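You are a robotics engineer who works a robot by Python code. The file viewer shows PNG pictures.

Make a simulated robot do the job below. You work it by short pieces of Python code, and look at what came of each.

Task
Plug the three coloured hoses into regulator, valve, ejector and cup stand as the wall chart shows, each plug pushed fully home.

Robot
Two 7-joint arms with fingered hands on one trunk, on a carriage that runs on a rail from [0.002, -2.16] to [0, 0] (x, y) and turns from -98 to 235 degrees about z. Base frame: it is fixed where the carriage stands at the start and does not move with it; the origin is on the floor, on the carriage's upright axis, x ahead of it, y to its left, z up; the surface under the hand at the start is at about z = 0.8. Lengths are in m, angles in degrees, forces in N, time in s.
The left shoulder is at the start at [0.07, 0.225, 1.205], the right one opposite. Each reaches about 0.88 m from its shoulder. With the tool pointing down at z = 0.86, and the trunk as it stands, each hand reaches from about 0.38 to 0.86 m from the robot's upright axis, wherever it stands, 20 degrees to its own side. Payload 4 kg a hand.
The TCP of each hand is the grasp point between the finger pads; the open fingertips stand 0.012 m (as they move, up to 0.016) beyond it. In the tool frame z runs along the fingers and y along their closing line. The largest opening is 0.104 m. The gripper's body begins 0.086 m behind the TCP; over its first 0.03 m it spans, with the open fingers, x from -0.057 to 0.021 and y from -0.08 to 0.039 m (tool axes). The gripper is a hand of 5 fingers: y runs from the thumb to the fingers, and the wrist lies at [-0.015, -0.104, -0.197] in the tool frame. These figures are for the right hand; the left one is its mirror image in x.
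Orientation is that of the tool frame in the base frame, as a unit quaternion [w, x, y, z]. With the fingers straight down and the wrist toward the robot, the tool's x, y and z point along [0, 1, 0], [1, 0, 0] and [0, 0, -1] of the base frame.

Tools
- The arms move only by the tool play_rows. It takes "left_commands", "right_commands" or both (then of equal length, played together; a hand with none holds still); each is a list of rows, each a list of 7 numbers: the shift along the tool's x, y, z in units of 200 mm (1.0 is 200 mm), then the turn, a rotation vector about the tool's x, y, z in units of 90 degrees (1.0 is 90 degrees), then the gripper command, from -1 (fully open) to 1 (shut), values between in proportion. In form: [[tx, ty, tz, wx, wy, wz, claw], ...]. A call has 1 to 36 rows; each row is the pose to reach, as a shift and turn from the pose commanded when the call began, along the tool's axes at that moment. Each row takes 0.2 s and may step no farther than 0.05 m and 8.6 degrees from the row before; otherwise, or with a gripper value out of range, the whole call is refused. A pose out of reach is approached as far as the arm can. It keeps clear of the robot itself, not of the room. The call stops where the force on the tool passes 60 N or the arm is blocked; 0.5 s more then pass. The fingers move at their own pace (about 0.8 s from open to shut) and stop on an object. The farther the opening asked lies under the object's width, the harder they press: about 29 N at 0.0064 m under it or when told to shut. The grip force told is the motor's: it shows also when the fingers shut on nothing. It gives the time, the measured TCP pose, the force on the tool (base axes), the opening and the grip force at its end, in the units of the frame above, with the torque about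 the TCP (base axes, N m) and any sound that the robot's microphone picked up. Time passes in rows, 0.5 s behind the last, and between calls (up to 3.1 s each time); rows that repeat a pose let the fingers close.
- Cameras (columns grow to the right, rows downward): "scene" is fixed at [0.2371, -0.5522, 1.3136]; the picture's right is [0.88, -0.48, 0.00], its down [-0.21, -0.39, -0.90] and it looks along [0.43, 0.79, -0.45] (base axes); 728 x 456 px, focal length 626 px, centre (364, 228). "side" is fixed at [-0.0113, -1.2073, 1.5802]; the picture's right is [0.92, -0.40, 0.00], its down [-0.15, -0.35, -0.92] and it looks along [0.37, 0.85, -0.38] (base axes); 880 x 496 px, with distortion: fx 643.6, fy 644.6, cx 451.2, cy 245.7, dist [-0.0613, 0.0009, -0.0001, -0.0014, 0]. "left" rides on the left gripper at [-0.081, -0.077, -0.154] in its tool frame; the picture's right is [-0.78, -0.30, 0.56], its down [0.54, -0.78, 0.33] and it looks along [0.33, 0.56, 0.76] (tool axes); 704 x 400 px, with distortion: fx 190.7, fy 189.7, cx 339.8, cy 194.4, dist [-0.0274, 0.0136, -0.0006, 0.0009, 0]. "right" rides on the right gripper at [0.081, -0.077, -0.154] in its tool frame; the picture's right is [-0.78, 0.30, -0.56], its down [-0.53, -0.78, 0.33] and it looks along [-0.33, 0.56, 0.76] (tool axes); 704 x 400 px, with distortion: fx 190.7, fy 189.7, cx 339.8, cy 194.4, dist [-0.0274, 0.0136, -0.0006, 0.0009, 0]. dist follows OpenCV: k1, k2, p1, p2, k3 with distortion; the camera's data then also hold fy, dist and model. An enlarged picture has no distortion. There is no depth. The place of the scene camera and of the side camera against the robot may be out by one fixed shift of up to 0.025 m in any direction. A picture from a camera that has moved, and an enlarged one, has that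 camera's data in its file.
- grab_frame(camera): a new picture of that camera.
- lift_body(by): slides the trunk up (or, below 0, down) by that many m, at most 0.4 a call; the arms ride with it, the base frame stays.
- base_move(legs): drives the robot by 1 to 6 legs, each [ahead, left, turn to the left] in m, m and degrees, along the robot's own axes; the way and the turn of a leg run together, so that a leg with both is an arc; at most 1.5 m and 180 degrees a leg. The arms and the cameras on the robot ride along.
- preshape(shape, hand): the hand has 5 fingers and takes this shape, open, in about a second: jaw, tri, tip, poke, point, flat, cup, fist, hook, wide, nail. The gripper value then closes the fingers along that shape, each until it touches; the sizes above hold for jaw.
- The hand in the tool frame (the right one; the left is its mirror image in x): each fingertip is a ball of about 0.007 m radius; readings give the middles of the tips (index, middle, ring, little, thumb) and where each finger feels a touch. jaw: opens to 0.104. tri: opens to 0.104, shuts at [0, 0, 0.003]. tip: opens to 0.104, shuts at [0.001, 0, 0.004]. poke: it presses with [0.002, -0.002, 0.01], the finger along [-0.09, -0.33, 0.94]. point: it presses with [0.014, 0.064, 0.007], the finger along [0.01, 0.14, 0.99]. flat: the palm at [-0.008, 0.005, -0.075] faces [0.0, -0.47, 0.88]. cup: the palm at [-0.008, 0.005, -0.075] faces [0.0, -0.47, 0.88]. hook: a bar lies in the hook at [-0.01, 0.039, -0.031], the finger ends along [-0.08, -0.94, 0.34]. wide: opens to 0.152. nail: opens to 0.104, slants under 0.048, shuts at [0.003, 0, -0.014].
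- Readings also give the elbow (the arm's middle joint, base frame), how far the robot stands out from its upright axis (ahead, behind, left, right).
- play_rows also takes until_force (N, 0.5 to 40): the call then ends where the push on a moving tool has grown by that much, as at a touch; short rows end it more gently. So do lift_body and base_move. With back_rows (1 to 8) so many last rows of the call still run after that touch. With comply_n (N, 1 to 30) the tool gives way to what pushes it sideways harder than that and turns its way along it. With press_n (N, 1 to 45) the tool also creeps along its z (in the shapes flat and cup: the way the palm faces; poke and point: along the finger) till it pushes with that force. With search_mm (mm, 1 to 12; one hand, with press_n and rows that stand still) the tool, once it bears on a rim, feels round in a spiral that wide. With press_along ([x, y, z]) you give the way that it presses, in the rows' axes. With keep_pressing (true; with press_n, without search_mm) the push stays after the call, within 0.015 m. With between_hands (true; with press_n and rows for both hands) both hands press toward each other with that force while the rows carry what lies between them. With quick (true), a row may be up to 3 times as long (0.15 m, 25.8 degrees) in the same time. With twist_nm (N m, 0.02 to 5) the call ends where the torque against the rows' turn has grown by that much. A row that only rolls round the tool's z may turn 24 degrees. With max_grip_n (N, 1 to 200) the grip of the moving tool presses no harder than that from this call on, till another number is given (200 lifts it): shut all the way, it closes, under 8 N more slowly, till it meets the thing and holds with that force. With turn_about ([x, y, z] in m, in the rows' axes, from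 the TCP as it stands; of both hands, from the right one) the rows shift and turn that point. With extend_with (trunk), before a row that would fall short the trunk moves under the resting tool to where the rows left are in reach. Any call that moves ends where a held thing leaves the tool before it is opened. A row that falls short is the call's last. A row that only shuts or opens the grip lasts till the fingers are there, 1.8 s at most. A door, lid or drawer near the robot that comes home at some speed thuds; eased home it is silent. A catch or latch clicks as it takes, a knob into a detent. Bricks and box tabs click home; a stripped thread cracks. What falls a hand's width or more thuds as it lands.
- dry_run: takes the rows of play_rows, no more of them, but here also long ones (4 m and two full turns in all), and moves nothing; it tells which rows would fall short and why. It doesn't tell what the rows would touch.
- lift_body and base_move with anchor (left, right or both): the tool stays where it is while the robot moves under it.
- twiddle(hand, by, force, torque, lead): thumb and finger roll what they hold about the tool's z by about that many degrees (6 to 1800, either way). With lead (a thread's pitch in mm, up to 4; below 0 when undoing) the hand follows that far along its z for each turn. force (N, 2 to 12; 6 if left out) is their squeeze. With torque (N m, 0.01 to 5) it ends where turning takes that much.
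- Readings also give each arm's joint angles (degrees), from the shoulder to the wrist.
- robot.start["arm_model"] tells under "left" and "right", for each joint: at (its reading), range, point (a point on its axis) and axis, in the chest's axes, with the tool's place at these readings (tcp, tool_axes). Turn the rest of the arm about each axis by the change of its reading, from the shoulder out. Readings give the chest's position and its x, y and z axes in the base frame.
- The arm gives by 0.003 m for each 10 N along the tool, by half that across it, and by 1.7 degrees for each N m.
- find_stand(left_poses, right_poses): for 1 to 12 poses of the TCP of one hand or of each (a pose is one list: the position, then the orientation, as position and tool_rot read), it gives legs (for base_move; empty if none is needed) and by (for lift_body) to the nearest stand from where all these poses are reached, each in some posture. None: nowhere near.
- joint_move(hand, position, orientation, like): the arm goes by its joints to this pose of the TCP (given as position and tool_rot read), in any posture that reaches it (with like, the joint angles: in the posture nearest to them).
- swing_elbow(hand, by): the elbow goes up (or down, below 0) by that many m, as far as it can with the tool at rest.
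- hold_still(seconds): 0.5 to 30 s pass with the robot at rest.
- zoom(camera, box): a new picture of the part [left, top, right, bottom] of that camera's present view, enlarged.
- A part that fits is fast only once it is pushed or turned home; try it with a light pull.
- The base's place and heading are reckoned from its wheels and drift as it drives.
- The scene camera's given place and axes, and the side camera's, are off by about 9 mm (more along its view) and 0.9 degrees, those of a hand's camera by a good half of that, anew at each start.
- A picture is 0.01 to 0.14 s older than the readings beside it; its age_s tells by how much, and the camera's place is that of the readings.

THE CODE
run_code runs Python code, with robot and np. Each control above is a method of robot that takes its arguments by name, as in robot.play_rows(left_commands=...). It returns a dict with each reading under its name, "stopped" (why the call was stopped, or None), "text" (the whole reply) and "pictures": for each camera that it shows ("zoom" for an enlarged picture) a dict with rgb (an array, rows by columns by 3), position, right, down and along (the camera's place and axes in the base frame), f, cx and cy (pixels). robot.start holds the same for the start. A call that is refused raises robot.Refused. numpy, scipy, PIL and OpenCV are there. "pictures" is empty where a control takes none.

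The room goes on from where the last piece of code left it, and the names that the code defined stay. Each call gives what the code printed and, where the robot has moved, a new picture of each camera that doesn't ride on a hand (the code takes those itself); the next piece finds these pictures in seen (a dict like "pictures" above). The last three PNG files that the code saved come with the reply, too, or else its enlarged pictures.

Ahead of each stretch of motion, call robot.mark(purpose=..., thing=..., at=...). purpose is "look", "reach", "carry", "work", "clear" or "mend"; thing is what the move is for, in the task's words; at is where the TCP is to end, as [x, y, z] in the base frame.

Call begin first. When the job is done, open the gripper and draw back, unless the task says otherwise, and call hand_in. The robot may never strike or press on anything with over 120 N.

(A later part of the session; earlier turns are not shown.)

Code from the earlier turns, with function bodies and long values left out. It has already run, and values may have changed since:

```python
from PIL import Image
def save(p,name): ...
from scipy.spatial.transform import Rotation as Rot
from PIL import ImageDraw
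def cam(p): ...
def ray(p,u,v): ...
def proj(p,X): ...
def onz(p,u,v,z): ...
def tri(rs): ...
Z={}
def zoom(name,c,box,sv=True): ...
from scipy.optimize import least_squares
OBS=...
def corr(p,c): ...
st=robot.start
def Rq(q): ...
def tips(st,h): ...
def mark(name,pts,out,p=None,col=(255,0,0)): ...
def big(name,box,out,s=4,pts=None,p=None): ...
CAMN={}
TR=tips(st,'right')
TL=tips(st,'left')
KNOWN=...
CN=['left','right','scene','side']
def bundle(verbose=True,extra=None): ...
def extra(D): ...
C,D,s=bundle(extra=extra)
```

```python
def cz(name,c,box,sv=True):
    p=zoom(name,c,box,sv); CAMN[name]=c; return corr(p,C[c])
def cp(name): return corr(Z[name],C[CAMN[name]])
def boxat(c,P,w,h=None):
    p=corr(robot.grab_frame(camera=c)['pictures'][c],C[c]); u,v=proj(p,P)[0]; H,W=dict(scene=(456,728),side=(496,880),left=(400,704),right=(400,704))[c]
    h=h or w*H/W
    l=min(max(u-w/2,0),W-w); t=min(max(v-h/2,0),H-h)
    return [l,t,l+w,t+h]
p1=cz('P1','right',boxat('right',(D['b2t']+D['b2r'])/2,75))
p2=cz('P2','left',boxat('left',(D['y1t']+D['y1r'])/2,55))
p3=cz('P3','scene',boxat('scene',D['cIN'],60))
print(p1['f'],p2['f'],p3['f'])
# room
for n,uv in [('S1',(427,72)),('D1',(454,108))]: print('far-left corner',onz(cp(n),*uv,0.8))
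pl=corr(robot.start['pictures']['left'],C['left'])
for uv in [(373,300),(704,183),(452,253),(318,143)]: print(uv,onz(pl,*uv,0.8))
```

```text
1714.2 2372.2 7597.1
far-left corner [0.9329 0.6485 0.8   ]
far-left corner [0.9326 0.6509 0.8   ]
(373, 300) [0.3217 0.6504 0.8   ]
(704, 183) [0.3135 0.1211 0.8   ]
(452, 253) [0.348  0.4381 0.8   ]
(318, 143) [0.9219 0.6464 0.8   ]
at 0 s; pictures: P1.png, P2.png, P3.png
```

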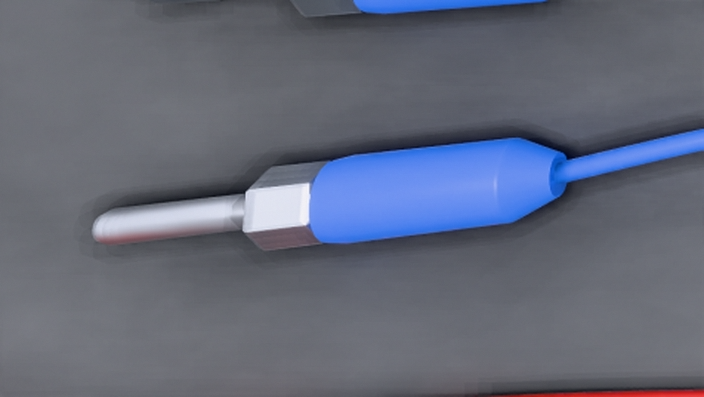

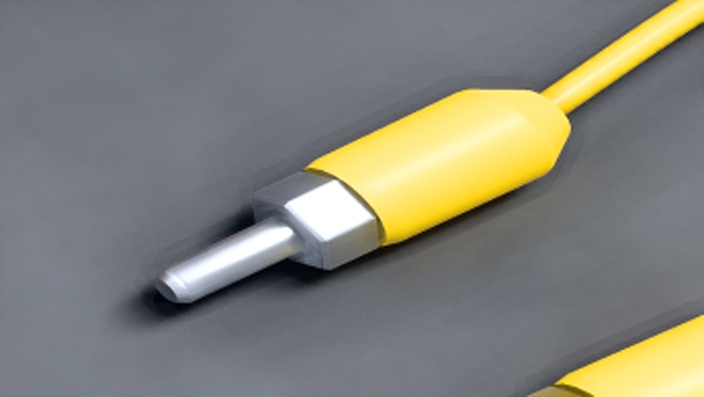

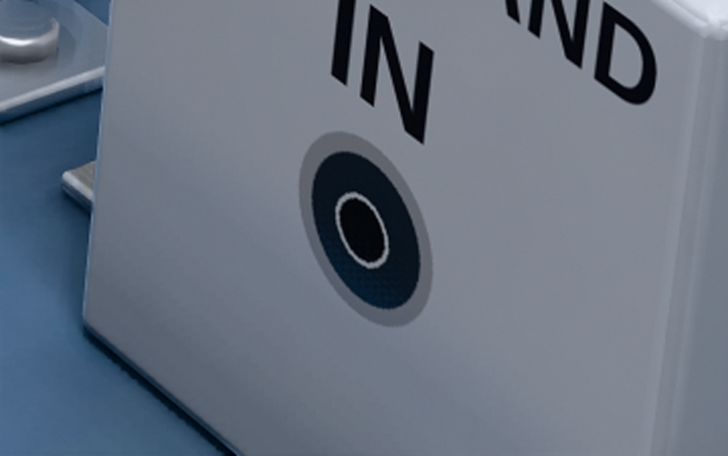

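```python
def circle(c,a,r,n=48):
    a=np.array(a,float); a/=np.linalg.norm(a); u=np.cross(a,[0,0,1.]); u/=np.linalg.norm(u); v=np.cross(a,u)
    t=np.linspace(0,2*np.pi,n); return c+r*(np.outer(np.cos(t),u)+np.outer(np.sin(t),v))
PL=[(0,0.002),(0.001,0.003),(0.015,0.003),(0.015,0.007),(0.022,0.008),(0.043,0.008),(0.050,0.004)]
def overlay(name,curves,out,p=None,s=1,col=(0,255,0)):
    im=Image.fromarray(Z[name]['rgb']); p=p or cp(name)
    if s!=1: im=im.resize((im.width*s,im.height*s),Image.BICUBIC)
    d=ImageDraw.Draw(im)
    for c in curves:
        d.line([tuple(x) for x in proj(p,c)*s],fill=col)
    im.save(out)
def plugcurves(tip,a): return [circle(tip-a*s,a,r) for s,r in PL]
for n,k in [('P1','b2'),('P2','y1')]:
    a=D[k+'t']-D[k+'r']; print(np.linalg.norm(a)); a[2]=0; a/=np.linalg.norm(a)
    overlay(n,plugcurves(D[k+'t'],a),n+'.png')
overlay('P3',[circle(D['cIN'],[1,0,0],r) for r in (0.003,0.004,0.008,0.010)],'P3.png')
```

```text
0.04905595211664746
0.04944254498836033
at 0 s; pictures: P1.png, P2.png, P3.png
```

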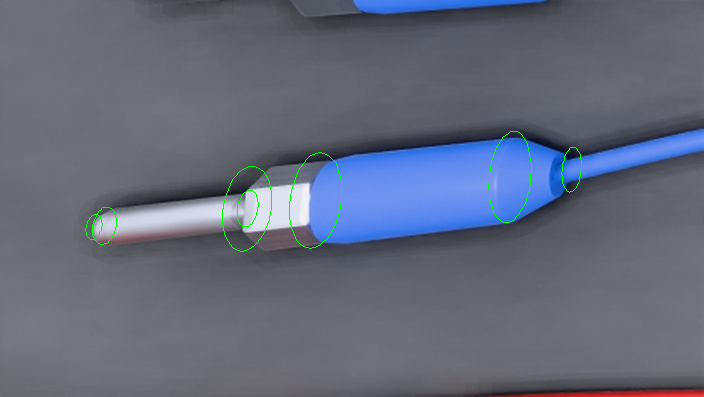

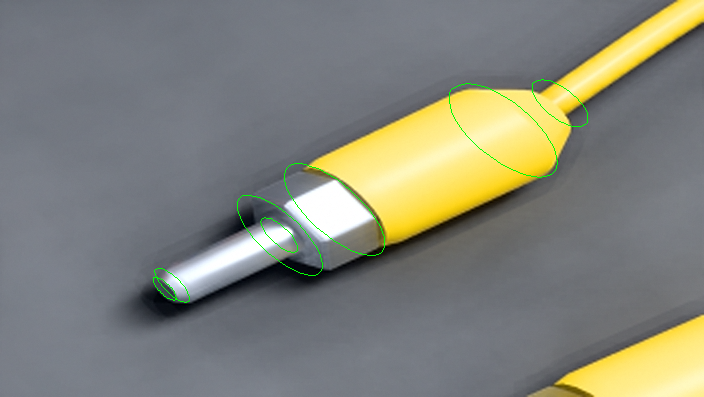

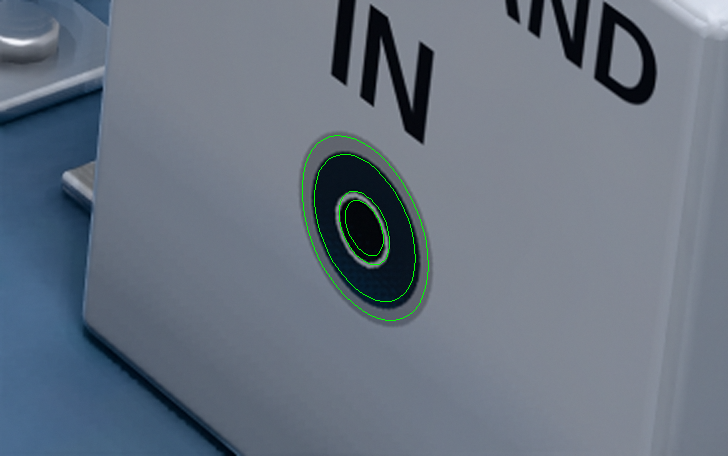

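```python
PL=[(0,0.002),(0.001,0.003),(0.016,0.003),(0.016,0.007),(0.023,0.008),(0.043,0.008),(0.049,0.004)]
RL=Rq(st['left_tool_rot']); pL=np.array(st['left_position'])
for nm,a,b in [('DIP',('F3',(573,351)),('G4',(479,127))),('PIP',('F3',(549,294)),('G4',(403,93))),('thIP',('F3',(299,361)),('G6',(305,155)))]:
    X,e=tri([ray(cp(a[0]),*a[1]),ray(cp(b[0]),*b[1])]); print(nm,RL.T@(X-pL),e)
AM=robot.start['arm_model']
def fk(h,q,full=False):
    m=AM[h]; R=np.eye(3); t=np.zeros(3); pts=[]
    for i in range(7):
        p=np.array(m['point'][i]); a=np.array(m['axis'][i]); a=a/np.linalg.norm(a)
        pts.append(R@p+t)
        Ri=Rot.from_rotvec(a*np.radians(q[i]-m['at'][i])).as_matrix()
        t=t+R@(p-Ri@p); R=R@Ri
    P=R@np.array(m['tcp'])+t; T=R@np.array(m['tool_axes']).T
    return (P,T,np.array(pts)) if full else (P,T)
def ik(h,P,T,q0,chest=np.array([0,0,1.205]),yaw=0,w=0.002):
    Rz=Rot.from_euler('z',yaw,degrees=True).as_matrix()
    Pc=Rz.T@(P-chest); Tc=Rz.T@T
    rg=np.array(AM[h]['range']); q0=np.clip(q0,rg[:,0]+3,rg[:,1]-3)
    def r(q):
        p,t=fk(h,q); return np.r_[(p-Pc)*100,Rot.from_matrix(t@Tc.T).as_rotvec()*30,(q-q0)*w]
    s=least_squares(r,q0,bounds=(rg[:,0]+2,rg[:,1]-2))
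    p,t,pts=fk(h,s.x,True)
    return s.x,np.linalg.norm(s.fun[:6]),pts@Rz.T+chest
def graspR(h,az,pitch,roll=0):
    # plug direction az (deg); index side toward the plug tip; pitch: fingers lean forward; roll about the plug axis
    sg=1 if h=='right' else -1
    x=np.array([sg,0,0.]); z=np.array([0,0,-1.]); T=np.stack([x,np.cross(z,x),z],1)
    return Rot.from_euler('z',az,degrees=True).as_matrix()@Rot.from_euler('x',roll,degrees=True).as_matrix()@Rot.from_euler('y',-pitch,degrees=True).as_matrix()@T
def plug(k):
    a=D[k+'t']-D[k+'r']; a[2]=0; a/=np.linalg.norm(a); return D[k+'t'],a,np.degrees(np.arctan2(a[1],a[0]))
rng=np.random.default_rng(0)
def allik(h,P,T,n=12,**kw):
    rg=np.array(AM[h]['range']); out=[]
    for i in range(n):
        q,e,pts=ik(h,P,T,rng.uniform(rg[:,0],rg[:,1])*0.8,**kw)
        if e<0.1: out.append((q,pts))
    return out
t,a,az=plug('b1'); print(az)
for q,pts in allik('left',t-a*0.032,graspR('left',az,12)): print('pick',q.round(),pts[3].round(2),pts[5].round(2))
for q,pts in allik('left',D['vIN']-[0.017,0,0],graspR('left',0,12)): print('ins',q.round(),pts[3].round(2),pts[5].round(2))
```

```text
DIP [-0.014   0.0528 -0.0117] [0.0003, 0.0003]
PIP [-0.0156  0.0442 -0.0355] [0.0004, 0.0004]
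thIP [-0.009  -0.0526 -0.0184] [0.0, 0.0]
125.46387357429714
pick [  84.   21. -145.   32.  -28.   95.   36.] [0.39 0.33 1.16] [0.67 0.35 1.  ]
pick [  84.    2.  145.   32. -140.  -97. -164.] [0.41 0.25 1.15] [0.67 0.35 1.  ]
pick [  70.   -4.   86.   32.  -83. -113. -170.] [0.39 0.22 1.09] [0.67 0.35 1.  ]
pick [ 64.  26. -64.  32. -98. 113.  45.] [0.36 0.36 1.08] [0.67 0.35 1.  ]
pick [ 84.   3. 145.  32.  40.  97.  16.] [0.41 0.25 1.15] [0.67 0.35 1.  ]
pick [ 84.   3. 145.  32.  40.  97.  16.] [0.41 0.25 1.15] [0.67 0.35 1.  ]
pick [  64.   26.  -64.   32.   82. -113. -135.] [0.36 0.36 1.08] [0.67 0.35 1.  ]
pick [ 70.  -4.  85.  32.  98. 113.  10.] [0.39 0.22 1.09] [0.67 0.35 1.  ]
pick [ 73.  27. -98.  32. -69. 104.  44.] [0.37 0.36 1.11] [0.67 0.35 1.  ]
ins [  91.  -21.  127.   61. -155.  -35.   91.] [0.39 0.12 1.2 ] [0.63 0.26 1.03]
ins [ 43.   4.   0.  61. 146.  91. -93.] [0.32 0.25 0.97] [0.63 0.26 1.03]
ins [  81.   32. -106.   61.   55.  -82.  134.] [0.36 0.39 1.15] [0.63 0.26 1.03]
ins [  46.   -9.   23.   61.  124.   81. -103.] [0.32 0.18 0.98] [0.63 0.26 1.03]
ins [ 91. -21. 127.  61.  25.  35. -89.] [0.39 0.12 1.2 ] [0.63 0.26 1.03]
ins [ 43.   4.  -1.  61. -33. -91.  87.] [0.32 0.25 0.97] [0.63 0.26 1.03]
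ins [ 55. -21.  53.  61. -80. -66.  71.] [0.34 0.12 1.03] [0.63 0.26 1.03]
at 0 s; pictures: none, as the robot has not moved
```

```python
def quat(T):
    x,y,z,w=Rot.from_matrix(T).as_quat(); return [float(w),float(x),float(y),float(z)]
qp=np.array([80,30,-110,40,-65,100,40.]); qi=np.array([81,32,-106,61,-125,82,-46.])
for ch in (1.205,1.15):
  chest=np.array([0,0,ch])
  for k in ['b1','b2','r1','r2','y1','y2']:
    t,a,az=plug(k); q,e,pts=ik('left',t-a*0.032,graspR('left',az,10),qp,chest=chest); print(k,round(az),q.round(),round(e,2),pts[3].round(2),pts[5].round(2))
  for k in ['OUT','vIN','vB','VAC','AIR','cIN']:
    for roll in (0,-20,-40):
        q,e,pts=ik('left',D[k]-[0.016,0,0],graspR('left',0,10,roll),qi,chest=chest); print(k,roll,q.round(),round(e,2),pts[3].round(2),pts[5].round(2))
q0=np.array(st['left_joint angles'])
t,a,az=plug('b1'); P1=t-a*0.032+[0,0,0.12]; T1=graspR('left',az,10)
q1,e,pts=ik('left',P1,T1,qp); print(q1.round(),e)
for s_ in np.linspace(0,1,11):
    p,T,pts=fk('left',q0+(q1-q0)*s_,True); p=p+[0,0,1.205]; print(round(s_,1),p.round(2),(pts[3]+[0,0,1.205]).round(2),(pts[5]+[0,0,1.205]).round(2),T[:,2].round(2))
```

```text
b1 125 [  76.   28. -107.   35.  -60.  101.   43.] 0.0 [0.37 0.37 1.13] [0.66 0.36 1.  ]
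b2 126 [  78.   35. -108.   53.  -59.   95.   53.] 0.0 [0.35 0.41 1.14] [0.63 0.33 1.  ]
r1 112 [  80.   45. -111.   73.  -66.   93.   48.] 0.0 [0.32 0.45 1.16] [0.57 0.34 1.  ]
r2 112 [  81.   49. -112.   83.  -67.   90.   54.] 0.0 [0.3  0.47 1.16] [0.54 0.32 1.  ]
y1 90 [  81.   37. -113.   95.  -73.   90.   58.] 0.0 [0.35 0.42 1.15] [0.5  0.18 1.  ]
y2 90 [  80.   41. -114.  104.  -75.   88.   64.] 0.0 [0.33 0.43 1.15] [0.46 0.18 1.  ]
OUT 0 [  80.   39. -105.   49. -122.   71.  -62.] 0.0 [0.34 0.42 1.15] [0.64 0.39 1.03]
OUT -20 [  77.   41.  -93.   40. -106.   67.  -81.] 0.0 [0.33 0.43 1.14] [0.64 0.47 1.06]
OUT -40 [  74.   32.  -75.    7.  -93.   71. -111.] 0.51 [0.36 0.39 1.13] [0.63 0.54 1.06]
vIN 0 [  81.   31. -106.   59. -123.   82.  -49.] 0.0 [0.37 0.38 1.15] [0.64 0.26 1.03]
vIN -20 [  79.   38.  -96.   58. -110.   73.  -59.] 0.0 [0.34 0.42 1.15] [0.64 0.33 1.06]
vIN -40 [ 73.  41. -85.  50. -95.  69. -75.] 0.0 [0.33 0.43 1.13] [0.64 0.41 1.06]
vB 0 [  80.   22. -105.   58. -122.   88.  -43.] 0.0 [0.39 0.34 1.15] [0.64 0.17 1.03]
vB -20 [  79.   31.  -97.   62. -112.   77.  -49.] 0.0 [0.36 0.39 1.15] [0.64 0.24 1.06]
vB -40 [ 74.  37. -87.  59. -98.  69. -62.] 0.0 [0.34 0.42 1.13] [0.64 0.32 1.06]
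VAC 0 [  79.    6. -103.   48. -121.   93.  -39.] 0.0 [0.4  0.24 1.13] [0.64 0.05 1.04]
VAC -20 [  78.   18.  -96.   58. -113.   82.  -40.] 0.0 [0.39 0.31 1.14] [0.64 0.12 1.06]
VAC -40 [  74.   27.  -88.   61. -102.   71.  -48.] 0.0 [0.37 0.36 1.12] [0.64 0.2  1.06]
AIR 0 [  76.  -13. -103.   26. -121.   93.  -43.] 0.0 [0.39 0.13 1.12] [ 0.64 -0.05  1.04]
AIR -20 [  78.    4.  -95.   48. -113.   84.  -38.] 0.0 [0.4  0.23 1.13] [0.64 0.02 1.06]
AIR -40 [  74.   15.  -88.   57. -105.   72.  -41.] 0.0 [0.39 0.3  1.12] [0.64 0.1  1.06]
cIN 0 [  73.  -21.  -90.   25. -134.   95.  -39.] 4.98 [0.37 0.08 1.12] [ 0.59 -0.13  1.05]
cIN -20 [  76.  -21.  -90.   17. -118.   82.  -44.] 1.01 [0.37 0.08 1.13] [ 0.63 -0.09  1.06]
cIN -40 [  74.   -5.  -87.   37. -107.   73.  -40.] 0.0 [0.39 0.17 1.12] [ 0.64 -0.03  1.06]
b1 125 [  82.   33. -107.   44.  -59.  103.   48.] 0.0 [0.36 0.39 1.1 ] [0.66 0.36 1.  ]
b2 126 [  84.   39. -108.   60.  -58.   98.   57.] 0.0 [0.34 0.42 1.11] [0.63 0.33 1.  ]
r1 112 [  86.   48. -110.   78.  -65.   98.   52.] 0.0 [0.31 0.47 1.13] [0.57 0.34 1.  ]
r2 112 [  86.   53. -111.   89.  -66.   95.   57.] 0.0 [0.29 0.48 1.13] [0.54 0.32 1.  ]
y1 90 [  86.   40. -111.  100.  -69.   94.   61.] 0.0 [0.34 0.43 1.13] [0.5  0.18 1.  ]
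y2 90 [  86.   43. -111.  109.  -71.   92.   66.] 0.0 [0.33 0.44 1.12] [0.46 0.18 1.  ]
OUT 0 [  85.   42. -105.   55. -122.   76.  -64.] 0.0 [0.33 0.44 1.12] [0.64 0.39 1.03]
OUT -20 [  82.   45.  -93.   45. -106.   73.  -80.] 0.0 [0.32 0.45 1.11] [0.64 0.47 1.06]
OUT -40 [  78.   38.  -77.   19.  -93.   76. -104.] 0.01 [0.35 0.42 1.1 ] [0.64 0.54 1.06]
vIN 0 [  86.   33. -104.   64. -122.   87.  -50.] 0.0 [0.36 0.4  1.12] [0.64 0.26 1.03]
vIN -20 [  84.   40.  -96.   62. -109.   79.  -59.] 0.0 [0.34 0.43 1.12] [0.64 0.33 1.06]
vIN -40 [ 78.  44. -85.  55. -94.  74. -73.] 0.0 [0.32 0.45 1.1 ] [0.64 0.41 1.06]
vB 0 [  85.   25. -104.   63. -121.   93.  -44.] 0.0 [0.39 0.35 1.12] [0.64 0.17 1.03]
vB -20 [  84.   33.  -96.   66. -110.   83.  -50.] 0.0 [0.36 0.4  1.12] [0.64 0.24 1.06]
vB -40 [ 79.  40. -86.  63. -97.  75. -60.] 0.0 [0.34 0.43 1.1 ] [0.64 0.32 1.06]
VAC 0 [  84.    9. -102.   54. -119.   98.  -39.] 0.0 [0.41 0.26 1.11] [0.64 0.05 1.04]
VAC -20 [  83.   20.  -94.   63. -111.   87.  -40.] 0.0 [0.39 0.32 1.11] [0.64 0.12 1.06]
VAC -40 [  79.   29.  -87.   66. -101.   76.  -46.] 0.0 [0.37 0.37 1.09] [0.64 0.2  1.06]
AIR 0 [  82.   -8. -101.   36. -119.   99.  -41.] 0.0 [0.4  0.16 1.1 ] [ 0.64 -0.05  1.04]
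AIR -20 [  82.    6.  -93.   53. -111.   89.  -37.] 0.0 [0.41 0.24 1.1 ] [0.64 0.02 1.06]
AIR -40 [  79.   17.  -87.   61. -103.   78.  -39.] 0.0 [0.39 0.31 1.09] [0.64 0.1  1.06]
cIN 0 [  79.  -21.  -90.   26. -130.   99.  -40.] 4.2 [0.37 0.08 1.09] [ 0.6  -0.14  1.04]
cIN -20 [  81.  -21.  -90.   18. -114.   87.  -45.] 0.26 [0.38 0.08 1.1 ] [ 0.64 -0.1   1.06]
cIN -40 [  79.   -3.  -86.   44. -105.   78.  -37.] 0.0 [0.4  0.19 1.09] [ 0.64 -0.03  1.06]
[  89.   36. -107.   50.  -57.  108.   53.] 0.0004090512416643372
0.0 [0.38 0.5  1.12] [0.04 0.55 1.1 ] [0.27 0.51 1.32] [ 0.  0. -1.]
0.1 [0.47 0.54 1.11] [0.06 0.54 1.08] [0.31 0.54 1.27] [ 0.28 -0.03 -0.96]
0.2 [0.55 0.56 1.1 ] [0.09 0.53 1.05] [0.36 0.54 1.22] [ 0.51  0.02 -0.86]
0.3 [0.63 0.55 1.1 ] [0.12 0.52 1.04] [0.42 0.53 1.17] [ 0.7   0.09 -0.7 ]
0.4 [0.69 0.5  1.11] [0.16 0.5  1.03] [0.47 0.5  1.12] [ 0.85  0.08 -0.52]
0.5 [0.73 0.4  1.12] [0.2  0.49 1.04] [0.52 0.46 1.09] [ 0.94 -0.06 -0.34]
0.6 [0.74 0.28 1.1 ] [0.24 0.47 1.05] [0.56 0.41 1.07] [ 0.91 -0.32 -0.25]
0.7 [0.7  0.18 1.05] [0.28 0.46 1.07] [0.59 0.38 1.06] [ 0.74 -0.57 -0.35]
0.8 [0.64 0.15 0.97] [0.31 0.44 1.11] [0.62 0.35 1.06] [ 0.46 -0.64 -0.62]
0.9 [0.59 0.21 0.91] [0.34 0.42 1.15] [0.64 0.35 1.08] [ 0.15 -0.38 -0.91]
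1.0 [0.55 0.34 0.93] [0.36 0.41 1.19] [0.66 0.36 1.12] [-0.1   0.14 -0.98]
at 0 s; pictures: none, as the robot has not moved
```

```python
t,a,az=plug('b1')
robot.mark(purpose='reach',thing='blue hose plug',at=[float(v) for v in (t-a*0.032)])
r=robot.preshape(shape='tri',hand='left'); print(r['text'])
zoom('F3','side',[290,110,370,180]); zoom('G2','left',[270,140,400,305])
```

```text
clock: 0.9
left_position: [0.3772, 0.4993, 1.1218]
left_tool_rot: [0.0, 0.707, 0.707, -0.001]
left_force: [0.1, 0.2, -0.4]
left_wrist_torque: [0.0, 0.0, -0.01]
left_opening: 0.102
left_gripper_force: 0.0
left_shape: tri
left_fingertips: [[-0.0082, 0.0576, 0.0029], [0.0088, 0.0587, 0.0034], [0.0246, -0.0076, -0.0503], [0.0357, -0.0099, -0.0559], [0.0006, -0.0594, 0.0027]]
left_joint angles: [-22.5, 68.7, 62.5, 118.9, 81.3, -96.2, 9.7]
left_elbow: [0.0393, 0.548, 1.1018]
right_position: [0.6215, 0.0509, 1.1442]
right_tool_rot: [0.0, 0.707, 0.708, 0.0]
right_force: [0.2, -0.2, 0.8]
right_wrist_torque: [0.0, 0.01, 0.01]
right_opening: 0.1036
right_gripper_force: 0.1
right_shape: jaw
right_fingertips: [[0.0065, 0.058, 0.003], [-0.011, 0.0595, 0.0036], [-0.0275, 0.0591, -0.0005], [-0.0429, 0.057, -0.0186], [-0.0002, -0.06, 0.0021]]
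right_joint angles: [107.2, 8.8, -90.3, 78.5, -108.6, 83.0, -109.1]
right_elbow: [0.3931, -0.2571, 1.3063]
trunk travel left (down, up): [-0.7, 0.24]
robot x, y, heading: [-0.0016, 0.0017, -0.4]
stands out: [0.699, 0.228, 0.61, 2.38]
chest position: [-0.0001, 0.0001, 1.2051]
chest axes: [[1.0, 0.0, 0.0], [0.0, 1.0, 0.0], [0.0, 0.0, 1.0]]
at 1 s; pictures: scene, side, F3.png, G2.png
```

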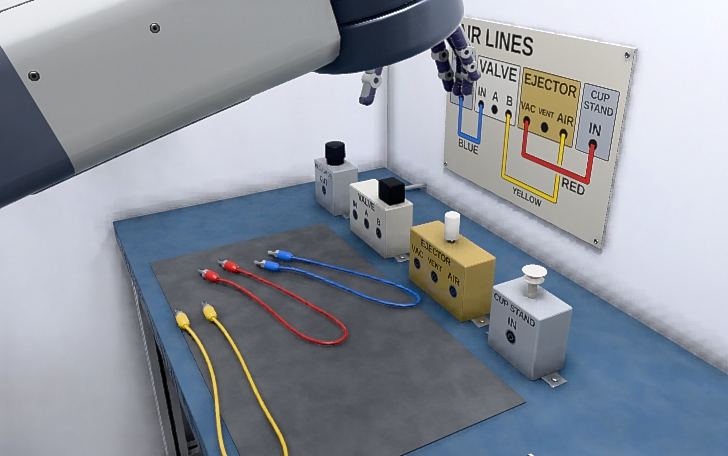

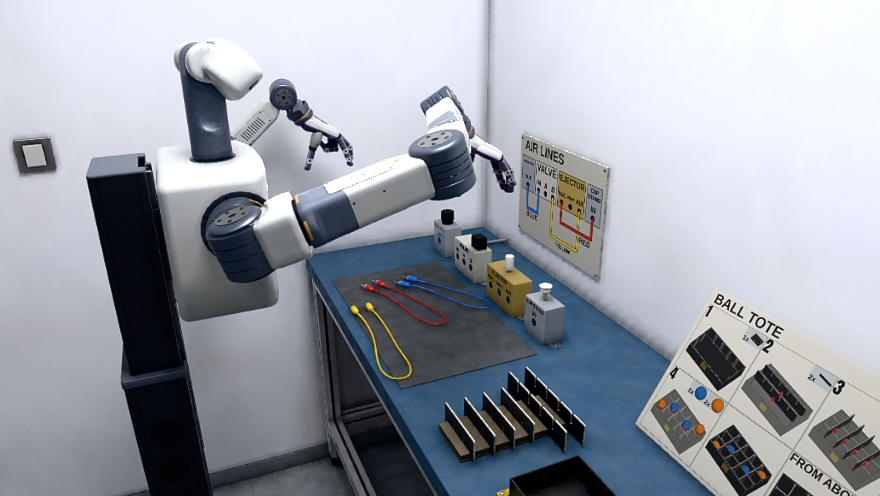

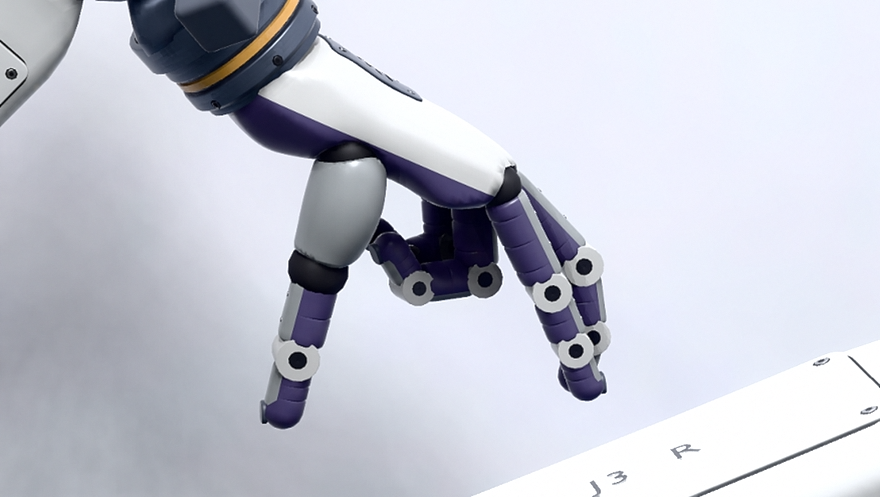

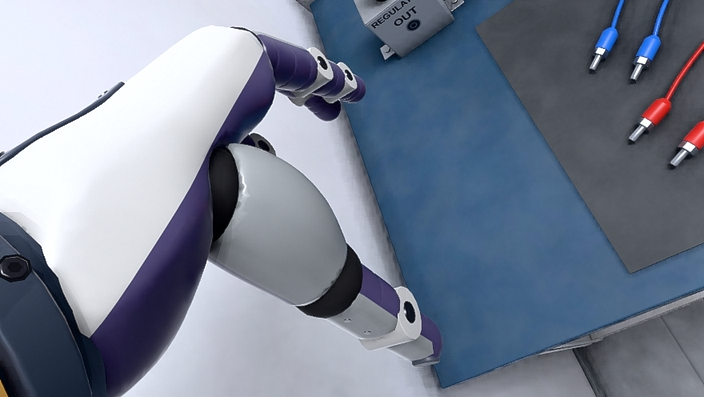

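```python
S={'r':r}
GR={'left':-1.0,'right':-1.0}
def pose(h='left'): r=S['r']; return np.array(r[h+'_position']),Rq(r[h+'_tool_rot'])
def row(P0,T0,P,T,g): return [float(v) for v in np.r_[T0.T@(P-P0)/0.2,Rot.from_matrix(T0.T@T).as_rotvec()/(np.pi/2),g]]
def ease(n): s=np.arange(1,n+1)/n; return 0.35*s+0.65*(0.5-0.5*np.cos(np.pi*s))
def line(h,P,T=None,n=None,g=None,v=0.03,w=6.0,eased=True):
    P0,T0=pose(h); T=T0 if T is None else T; rv=Rot.from_matrix(T0.T@T).as_rotvec()
    n=n or int(max(1,np.ceil(np.linalg.norm(P-P0)/v),np.ceil(np.degrees(np.linalg.norm(rv))/w)))
    g=GR[h] if g is None else g
    ss=ease(n) if eased else np.arange(1,n+1)/n
    return [row(P0,T0,P0+(P-P0)*s,T0@Rot.from_rotvec(rv*s).as_matrix(),g) for s in ss]
def show(r,h='left'):
    print('stopped:',r['stopped'],'| t',r['clock'])
    for k in ['position','tool_rot','force','wrist_torque','opening','gripper_force','fingertips','joint angles','elbow']: print('  ',k,r.get(h+'_'+k))
    for k in r:
        if k not in S0 : print('  ',k,r[k])
    print('   chest',r['chest position'])
S0=set(robot.start.keys())
def play(L=None,R=None,quiet=False,**kw):
    a={}
    if L is not None: a['left_commands']=L
    if R is not None: a['right_commands']=R
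    r=robot.play_rows(**a,**kw); S['r']=r
    if L is not None: GR['left']=L[-1][6]
    if R is not None: GR['right']=R[-1][6]
    if not quiet: show(r)
    return r
def gof(op): return float(1-2*op/0.102)
Rr=line('right',np.array([0.60,0.04,1.30]),n=7)
Ll=line('left',np.array([0.45,0.44,1.09]),n=7,g=gof(0.027))
print(robot.dry_run(left_commands=Ll,right_commands=Rr)['text'])
r=play(Ll,Rr); print(r['right_position'],r['right_elbow'])
```

```text
every row is in reach
left fingertips at the last pose, as now bent (base frame): [[0.507, 0.431, 1.087], [0.508, 0.448, 1.086], [0.442, 0.464, 1.141], [0.439, 0.475, 1.146], [0.39, 0.439, 1.088]]
right fingertips at the last pose, as now bent (base frame): [[0.659, 0.046, 1.297], [0.66, 0.029, 1.296], [0.66, 0.012, 1.3], [0.658, -0.003, 1.319], [0.542, 0.04, 1.298]]
stopped: None | t 2.9
   position [0.4477, 0.4392, 1.0893]
   tool_rot [0.0, 0.707, 0.707, -0.001]
   force [0.1, 0.2, -1.0]
   wrist_torque [-0.02, 0.03, 0.0]
   opening 0.0266
   gripper_force 0.0
   fingertips [[-0.009, 0.0197, 0.0038], [0.0093, 0.0213, 0.004], [0.0252, -0.0071, -0.0556], [0.0358, -0.0085, -0.0617], [0.0007, -0.0222, 0.0032]]
   joint angles [-24.2, 81.4, 45.4, 119.6, 78.3, -78.2, 23.8]
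   elbow [0.0644, 0.5628, 1.1651]
   left joints allow a turn about the tool's z of [190.0, -160.0]
   right joints allow a turn about the tool's z of [50.0, -40.0]
   chest [-0.0001, -0.0001, 1.2051]
[0.6004, 0.0405, 1.302] [0.362, -0.2418, 1.3807]
at 3 s; pictures: scene, side
```

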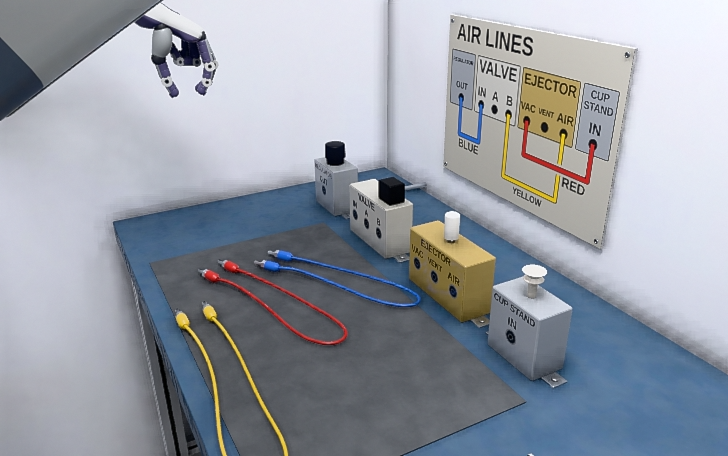

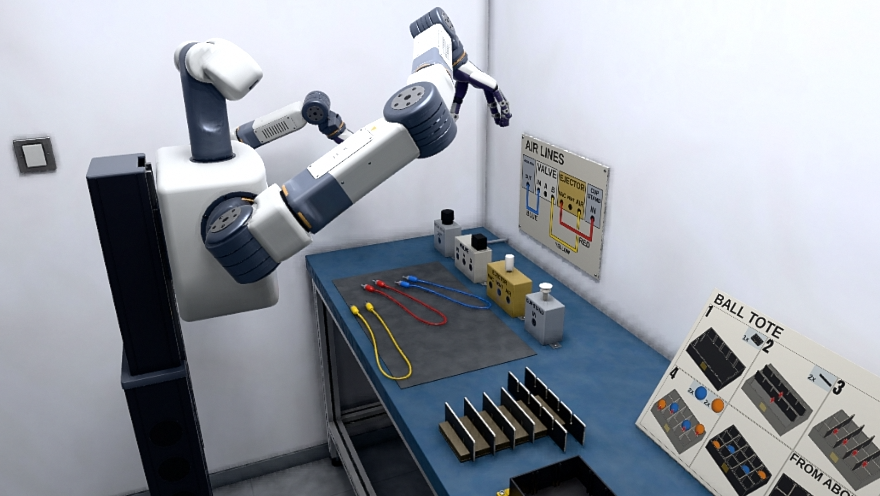

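```python
cz('L4','left',boxat('left',(D['OUT']+D['vB'])/2,170)); cz('L5','left',boxat('left',(D['b1t']+D['r2r'])/2,150))
q0=np.array(r['left_joint angles'])
t,a,az=plug('b1'); P1=t-a*0.0345+[0,0,0.10]; T1=graspR('left',az,10)
q1,e,pts=ik('left',P1,T1,np.array([88,40,-115,50,-55,100,50.])); print(q1.round(),e)
P0=pose()[0]
for s_ in np.linspace(0,1,11):
    p,T,pts=fk('left',q0+(q1-q0)*s_,True); p=p+[0,0,1.205]; d=(P1-P0)/np.linalg.norm(P1-P0)
    print(round(s_,1),p.round(2),(pts[3]+[0,0,1.205]).round(2),(pts[5]+[0,0,1.205]).round(2),T[:,2].round(2),np.linalg.norm(np.cross(p-P0,d)).round(2))
for n in ['L4','L5']: print(n,{k:proj(cp(n),D[k])[0].round(1).tolist() for k in ['OUT','vIN','vA','vB','matFL','b1t','b1r','b2t','b2r','r1t','r1r','r2t','r2r']})
```

```text
[  89.   34. -113.   48.  -53.  104.   50.] 0.0001544303097630528
0.0 [0.45 0.44 1.09] [0.07 0.56 1.17] [0.34 0.45 1.29] [ 0.  0. -1.] 0.0
0.1 [0.52 0.48 1.08] [0.07 0.56 1.13] [0.37 0.49 1.24] [ 0.28 -0.03 -0.96] 0.09
0.2 [0.59 0.51 1.07] [0.09 0.55 1.1 ] [0.39 0.51 1.19] [ 0.51 -0.   -0.86] 0.15
0.3 [0.64 0.5  1.06] [0.11 0.54 1.08] [0.43 0.51 1.13] [ 0.69  0.01 -0.73] 0.19
0.4 [0.68 0.45 1.05] [0.15 0.52 1.06] [0.47 0.49 1.08] [ 0.81 -0.04 -0.58] 0.2
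0.5 [0.71 0.37 1.04] [0.19 0.51 1.05] [0.5  0.46 1.04] [ 0.87 -0.19 -0.46] 0.2
0.6 [0.7  0.27 1.01] [0.23 0.49 1.06] [0.54 0.42 1.02] [ 0.81 -0.41 -0.42] 0.19
0.7 [0.67 0.19 0.97] [0.27 0.47 1.08] [0.58 0.38 1.01] [ 0.63 -0.59 -0.51] 0.18
0.8 [0.62 0.16 0.91] [0.31 0.44 1.1 ] [0.61 0.36 1.02] [ 0.36 -0.6  -0.72] 0.15
0.9 [0.57 0.22 0.88] [0.34 0.42 1.15] [0.64 0.35 1.05] [ 0.09 -0.34 -0.94] 0.08
1.0 [0.55 0.33 0.91] [0.36 0.4  1.19] [0.67 0.36 1.1 ] [-0.1   0.14 -0.98] 0.0
L4 {'OUT': [215.6, 295.5], 'vIN': [381.7, 177.0], 'vA': [443.2, 133.6], 'vB': [507.3, 87.8], 'matFL': [327.8, 302.4], 'b1t': [536.2, 405.4], 'b1r': [575.2, 327.5], 'b2t': [611.4, 433.0], 'b2r': [652.1, 349.1], 'r1t': [606.1, 554.8], 'r1r': [674.2, 477.9], 'r2t': [682.1, 612.8], 'r2r': [756.9, 531.7]}
L5 {'OUT': [-124.8, 8.7], 'vIN': [62.8, -125.1], 'vA': [132.2, -174.2], 'vB': [204.7, -225.9], 'matFL': [2.0, 16.5], 'b1t': [237.3, 132.9], 'b1r': [281.4, 44.9], 'b2t': [322.3, 164.0], 'b2r': [368.2, 69.2], 'r1t': [316.3, 301.6], 'r1r': [393.2, 214.8], 'r2t': [402.1, 367.1], 'r2r': [486.6, 275.5]}
at 3 s; pictures: L4.png, L5.png
```

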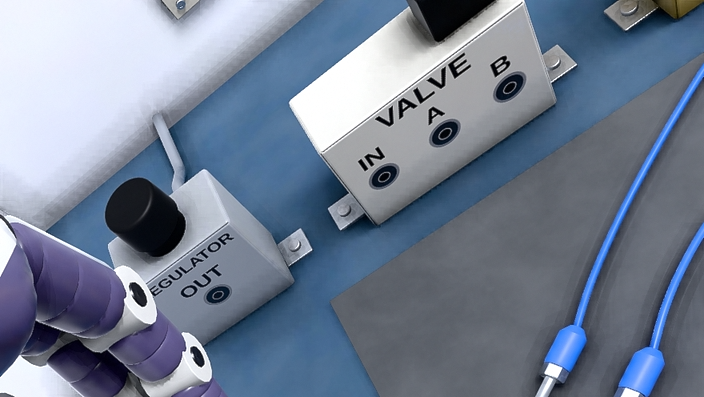

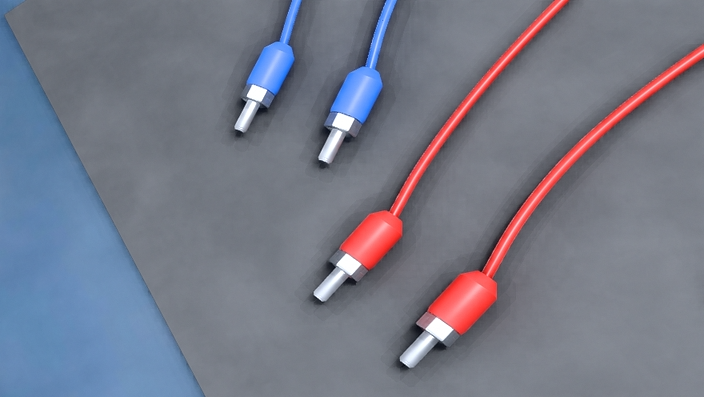

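```python
OBS['OUT']['L4']=(217.5,294.5); OBS['vIN']['L4']=(384,176); OBS['vA']['L4']=(445,132.5); OBS['vB']['L4']=(509.5,87)
try:
    r=robot.joint_move(hand='left',position=[float(v) for v in P1],orientation=quat(T1),like=[float(v) for v in q1]); S['r']=r; show(r); print(P1,quat(T1))
except robot.Refused as e: print('refused',e)
```

```text
stopped: None | t 8.0
   position [0.5527, 0.3354, 0.9111]
   tool_rot [-0.038, 0.886, -0.456, -0.078]
   force [0.1, -0.7, -0.4]
   wrist_torque [0.01, -0.01, 0.0]
   opening 0.0272
   gripper_force 0.1
   fingertips [[-0.009, 0.0197, 0.0038], [0.0093, 0.0213, 0.004], [0.0252, -0.0071, -0.0556], [0.0358, -0.0085, -0.0617], [0.0007, -0.0222, 0.0032]]
   joint angles [87.7, 34.2, -109.7, 47.7, -55.6, 105.4, 50.5]
   elbow [0.3606, 0.4024, 1.1922]
   chest [0.001, -0.0001, 1.2078]
[0.5528 0.3345 0.9107] [-0.039930766644459534, 0.8854903176561123, -0.45641075123553054, -0.07747036445687916]
at 8 s; pictures: scene, side
```

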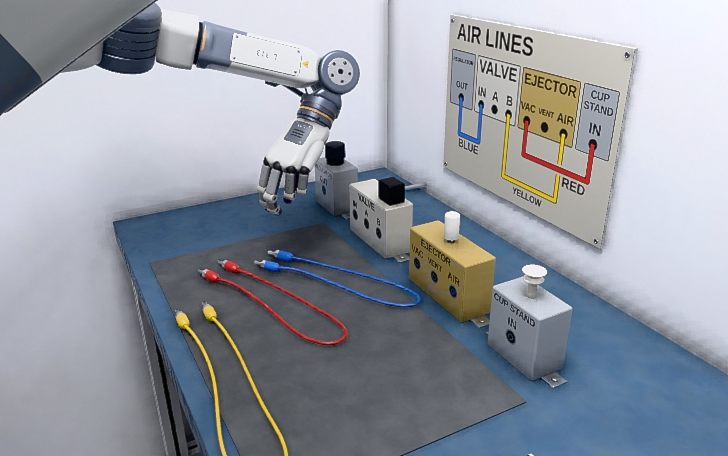

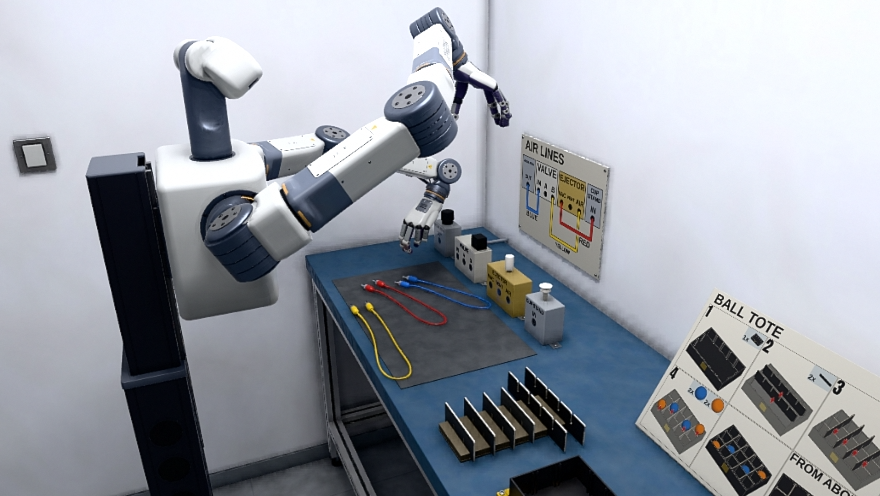

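```python
cz('L6','left',boxat('left',(D['b1t']+D['b2r'])/2,150))
overlay('L6',plugcurves(*plug('b1')[:2])+plugcurves(*plug('b2')[:2]),'L6.png',s=2)
p=robot.grab_frame(camera='left')['pictures']['left']; Image.fromarray(p['rgb']).resize((1408,800),Image.LANCZOS).save('left.png')
cz('S6','scene',boxat('scene',pose()[0],125)); mark('S6',tips(S['r'],'left'),'S6.png',cp('S6'))
```

```text
at 8 s; pictures: L6.png, left.png, S6.png
```

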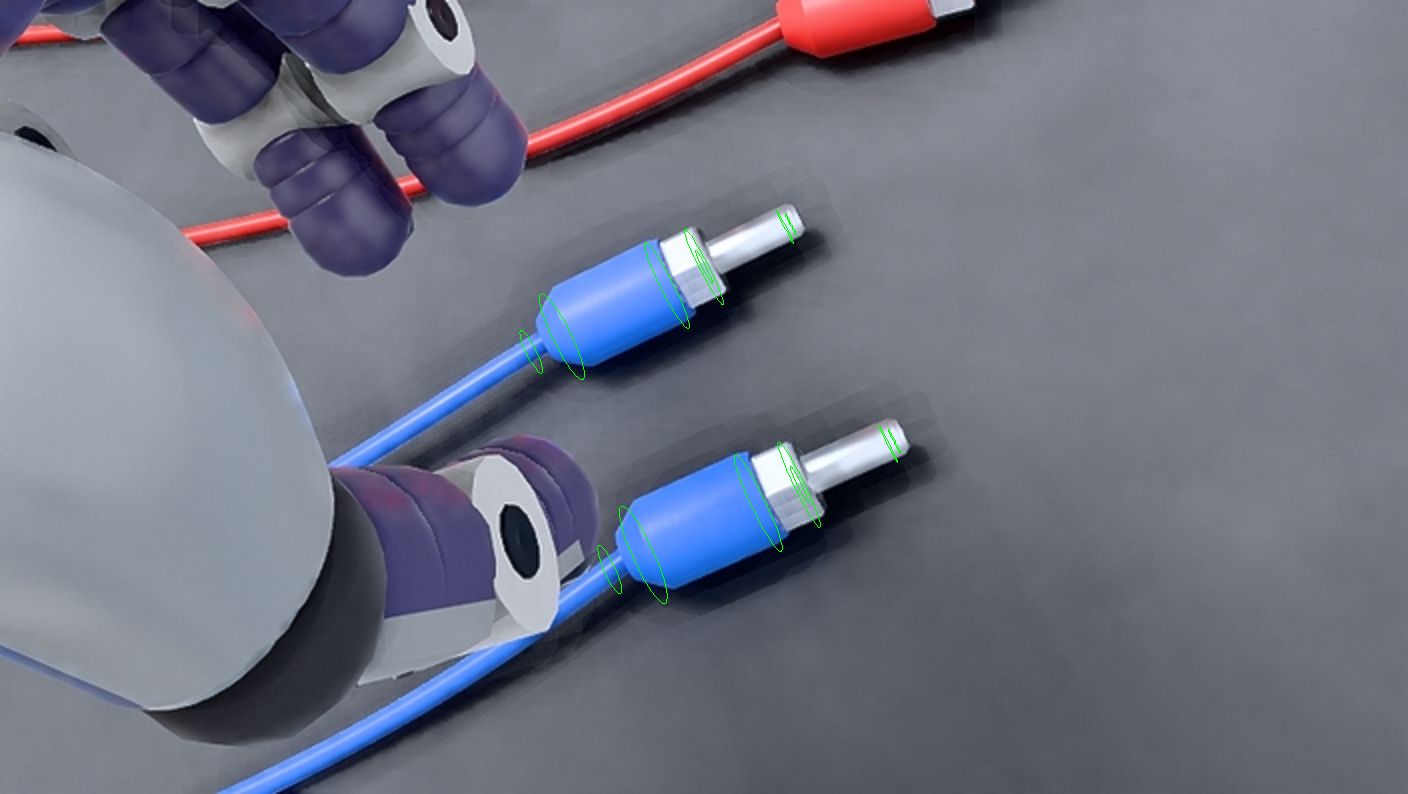

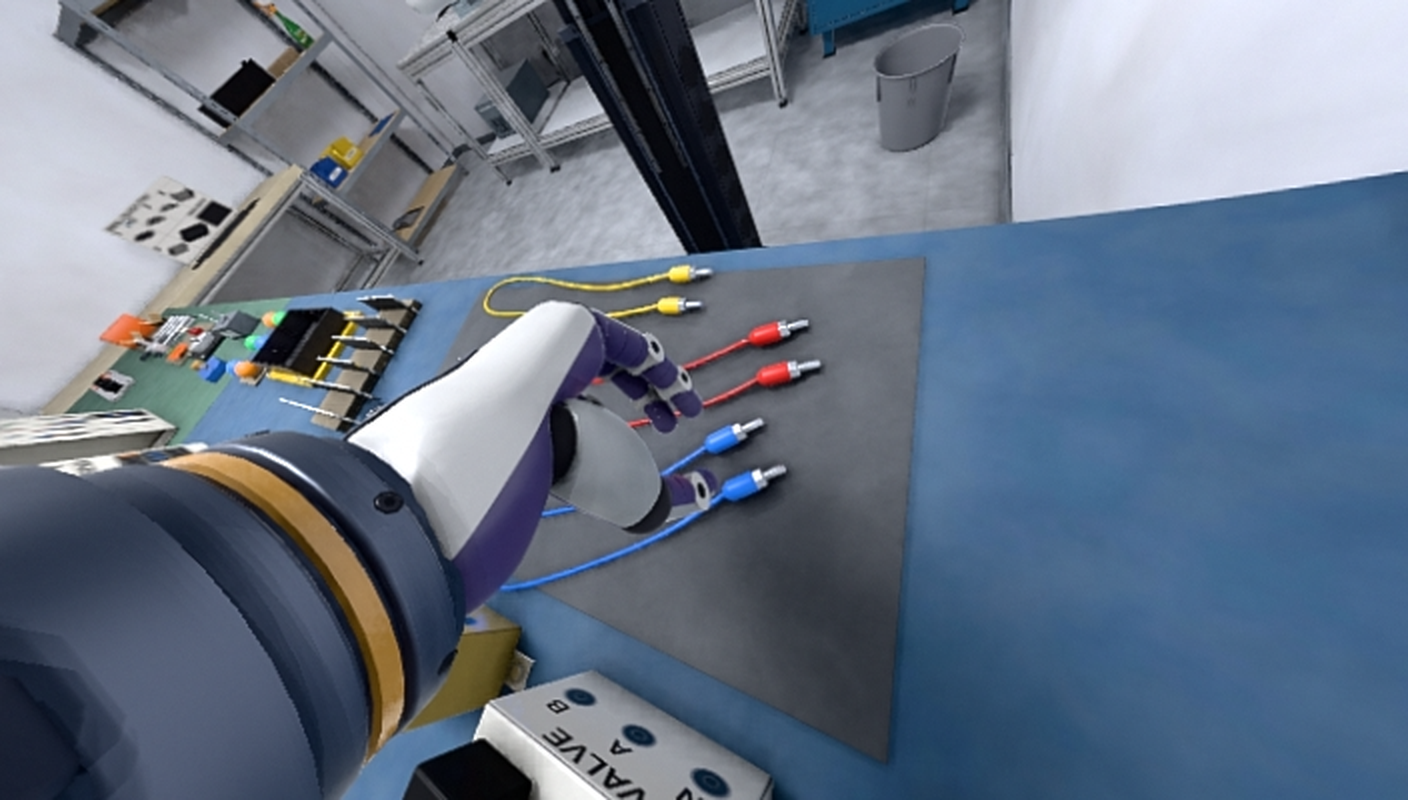

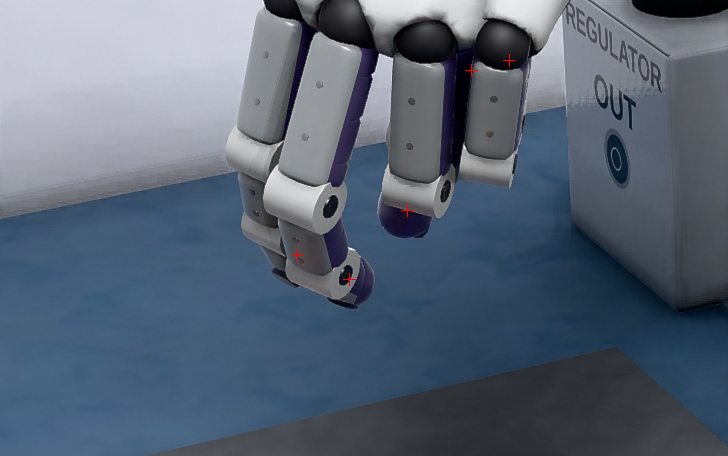

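```python
cz('L7','left',[255,320,400,400]); 
cz('L8','left',[305,180,385,265])
print(proj(cp('L8'),tips(S['r'],'left')).round(), cp('L8')['f'])
print({k:proj(cp('L7'),D[k])[0].round(1).tolist() for k in ['vIN','vA','vB']})
cz('L9','left',[320,110,480,210])
```

```text
[[352. 116.]
 [290. 149.]
 [ 65. 239.]
 [ -2. 268.]
 [375. 302.]] 880.7
{'vIN': [477.1, 370.5], 'vA': [299.8, 250.9], 'vB': [157.7, 156.6]}
at 8 s; pictures: L7.png, L8.png, L9.png
```

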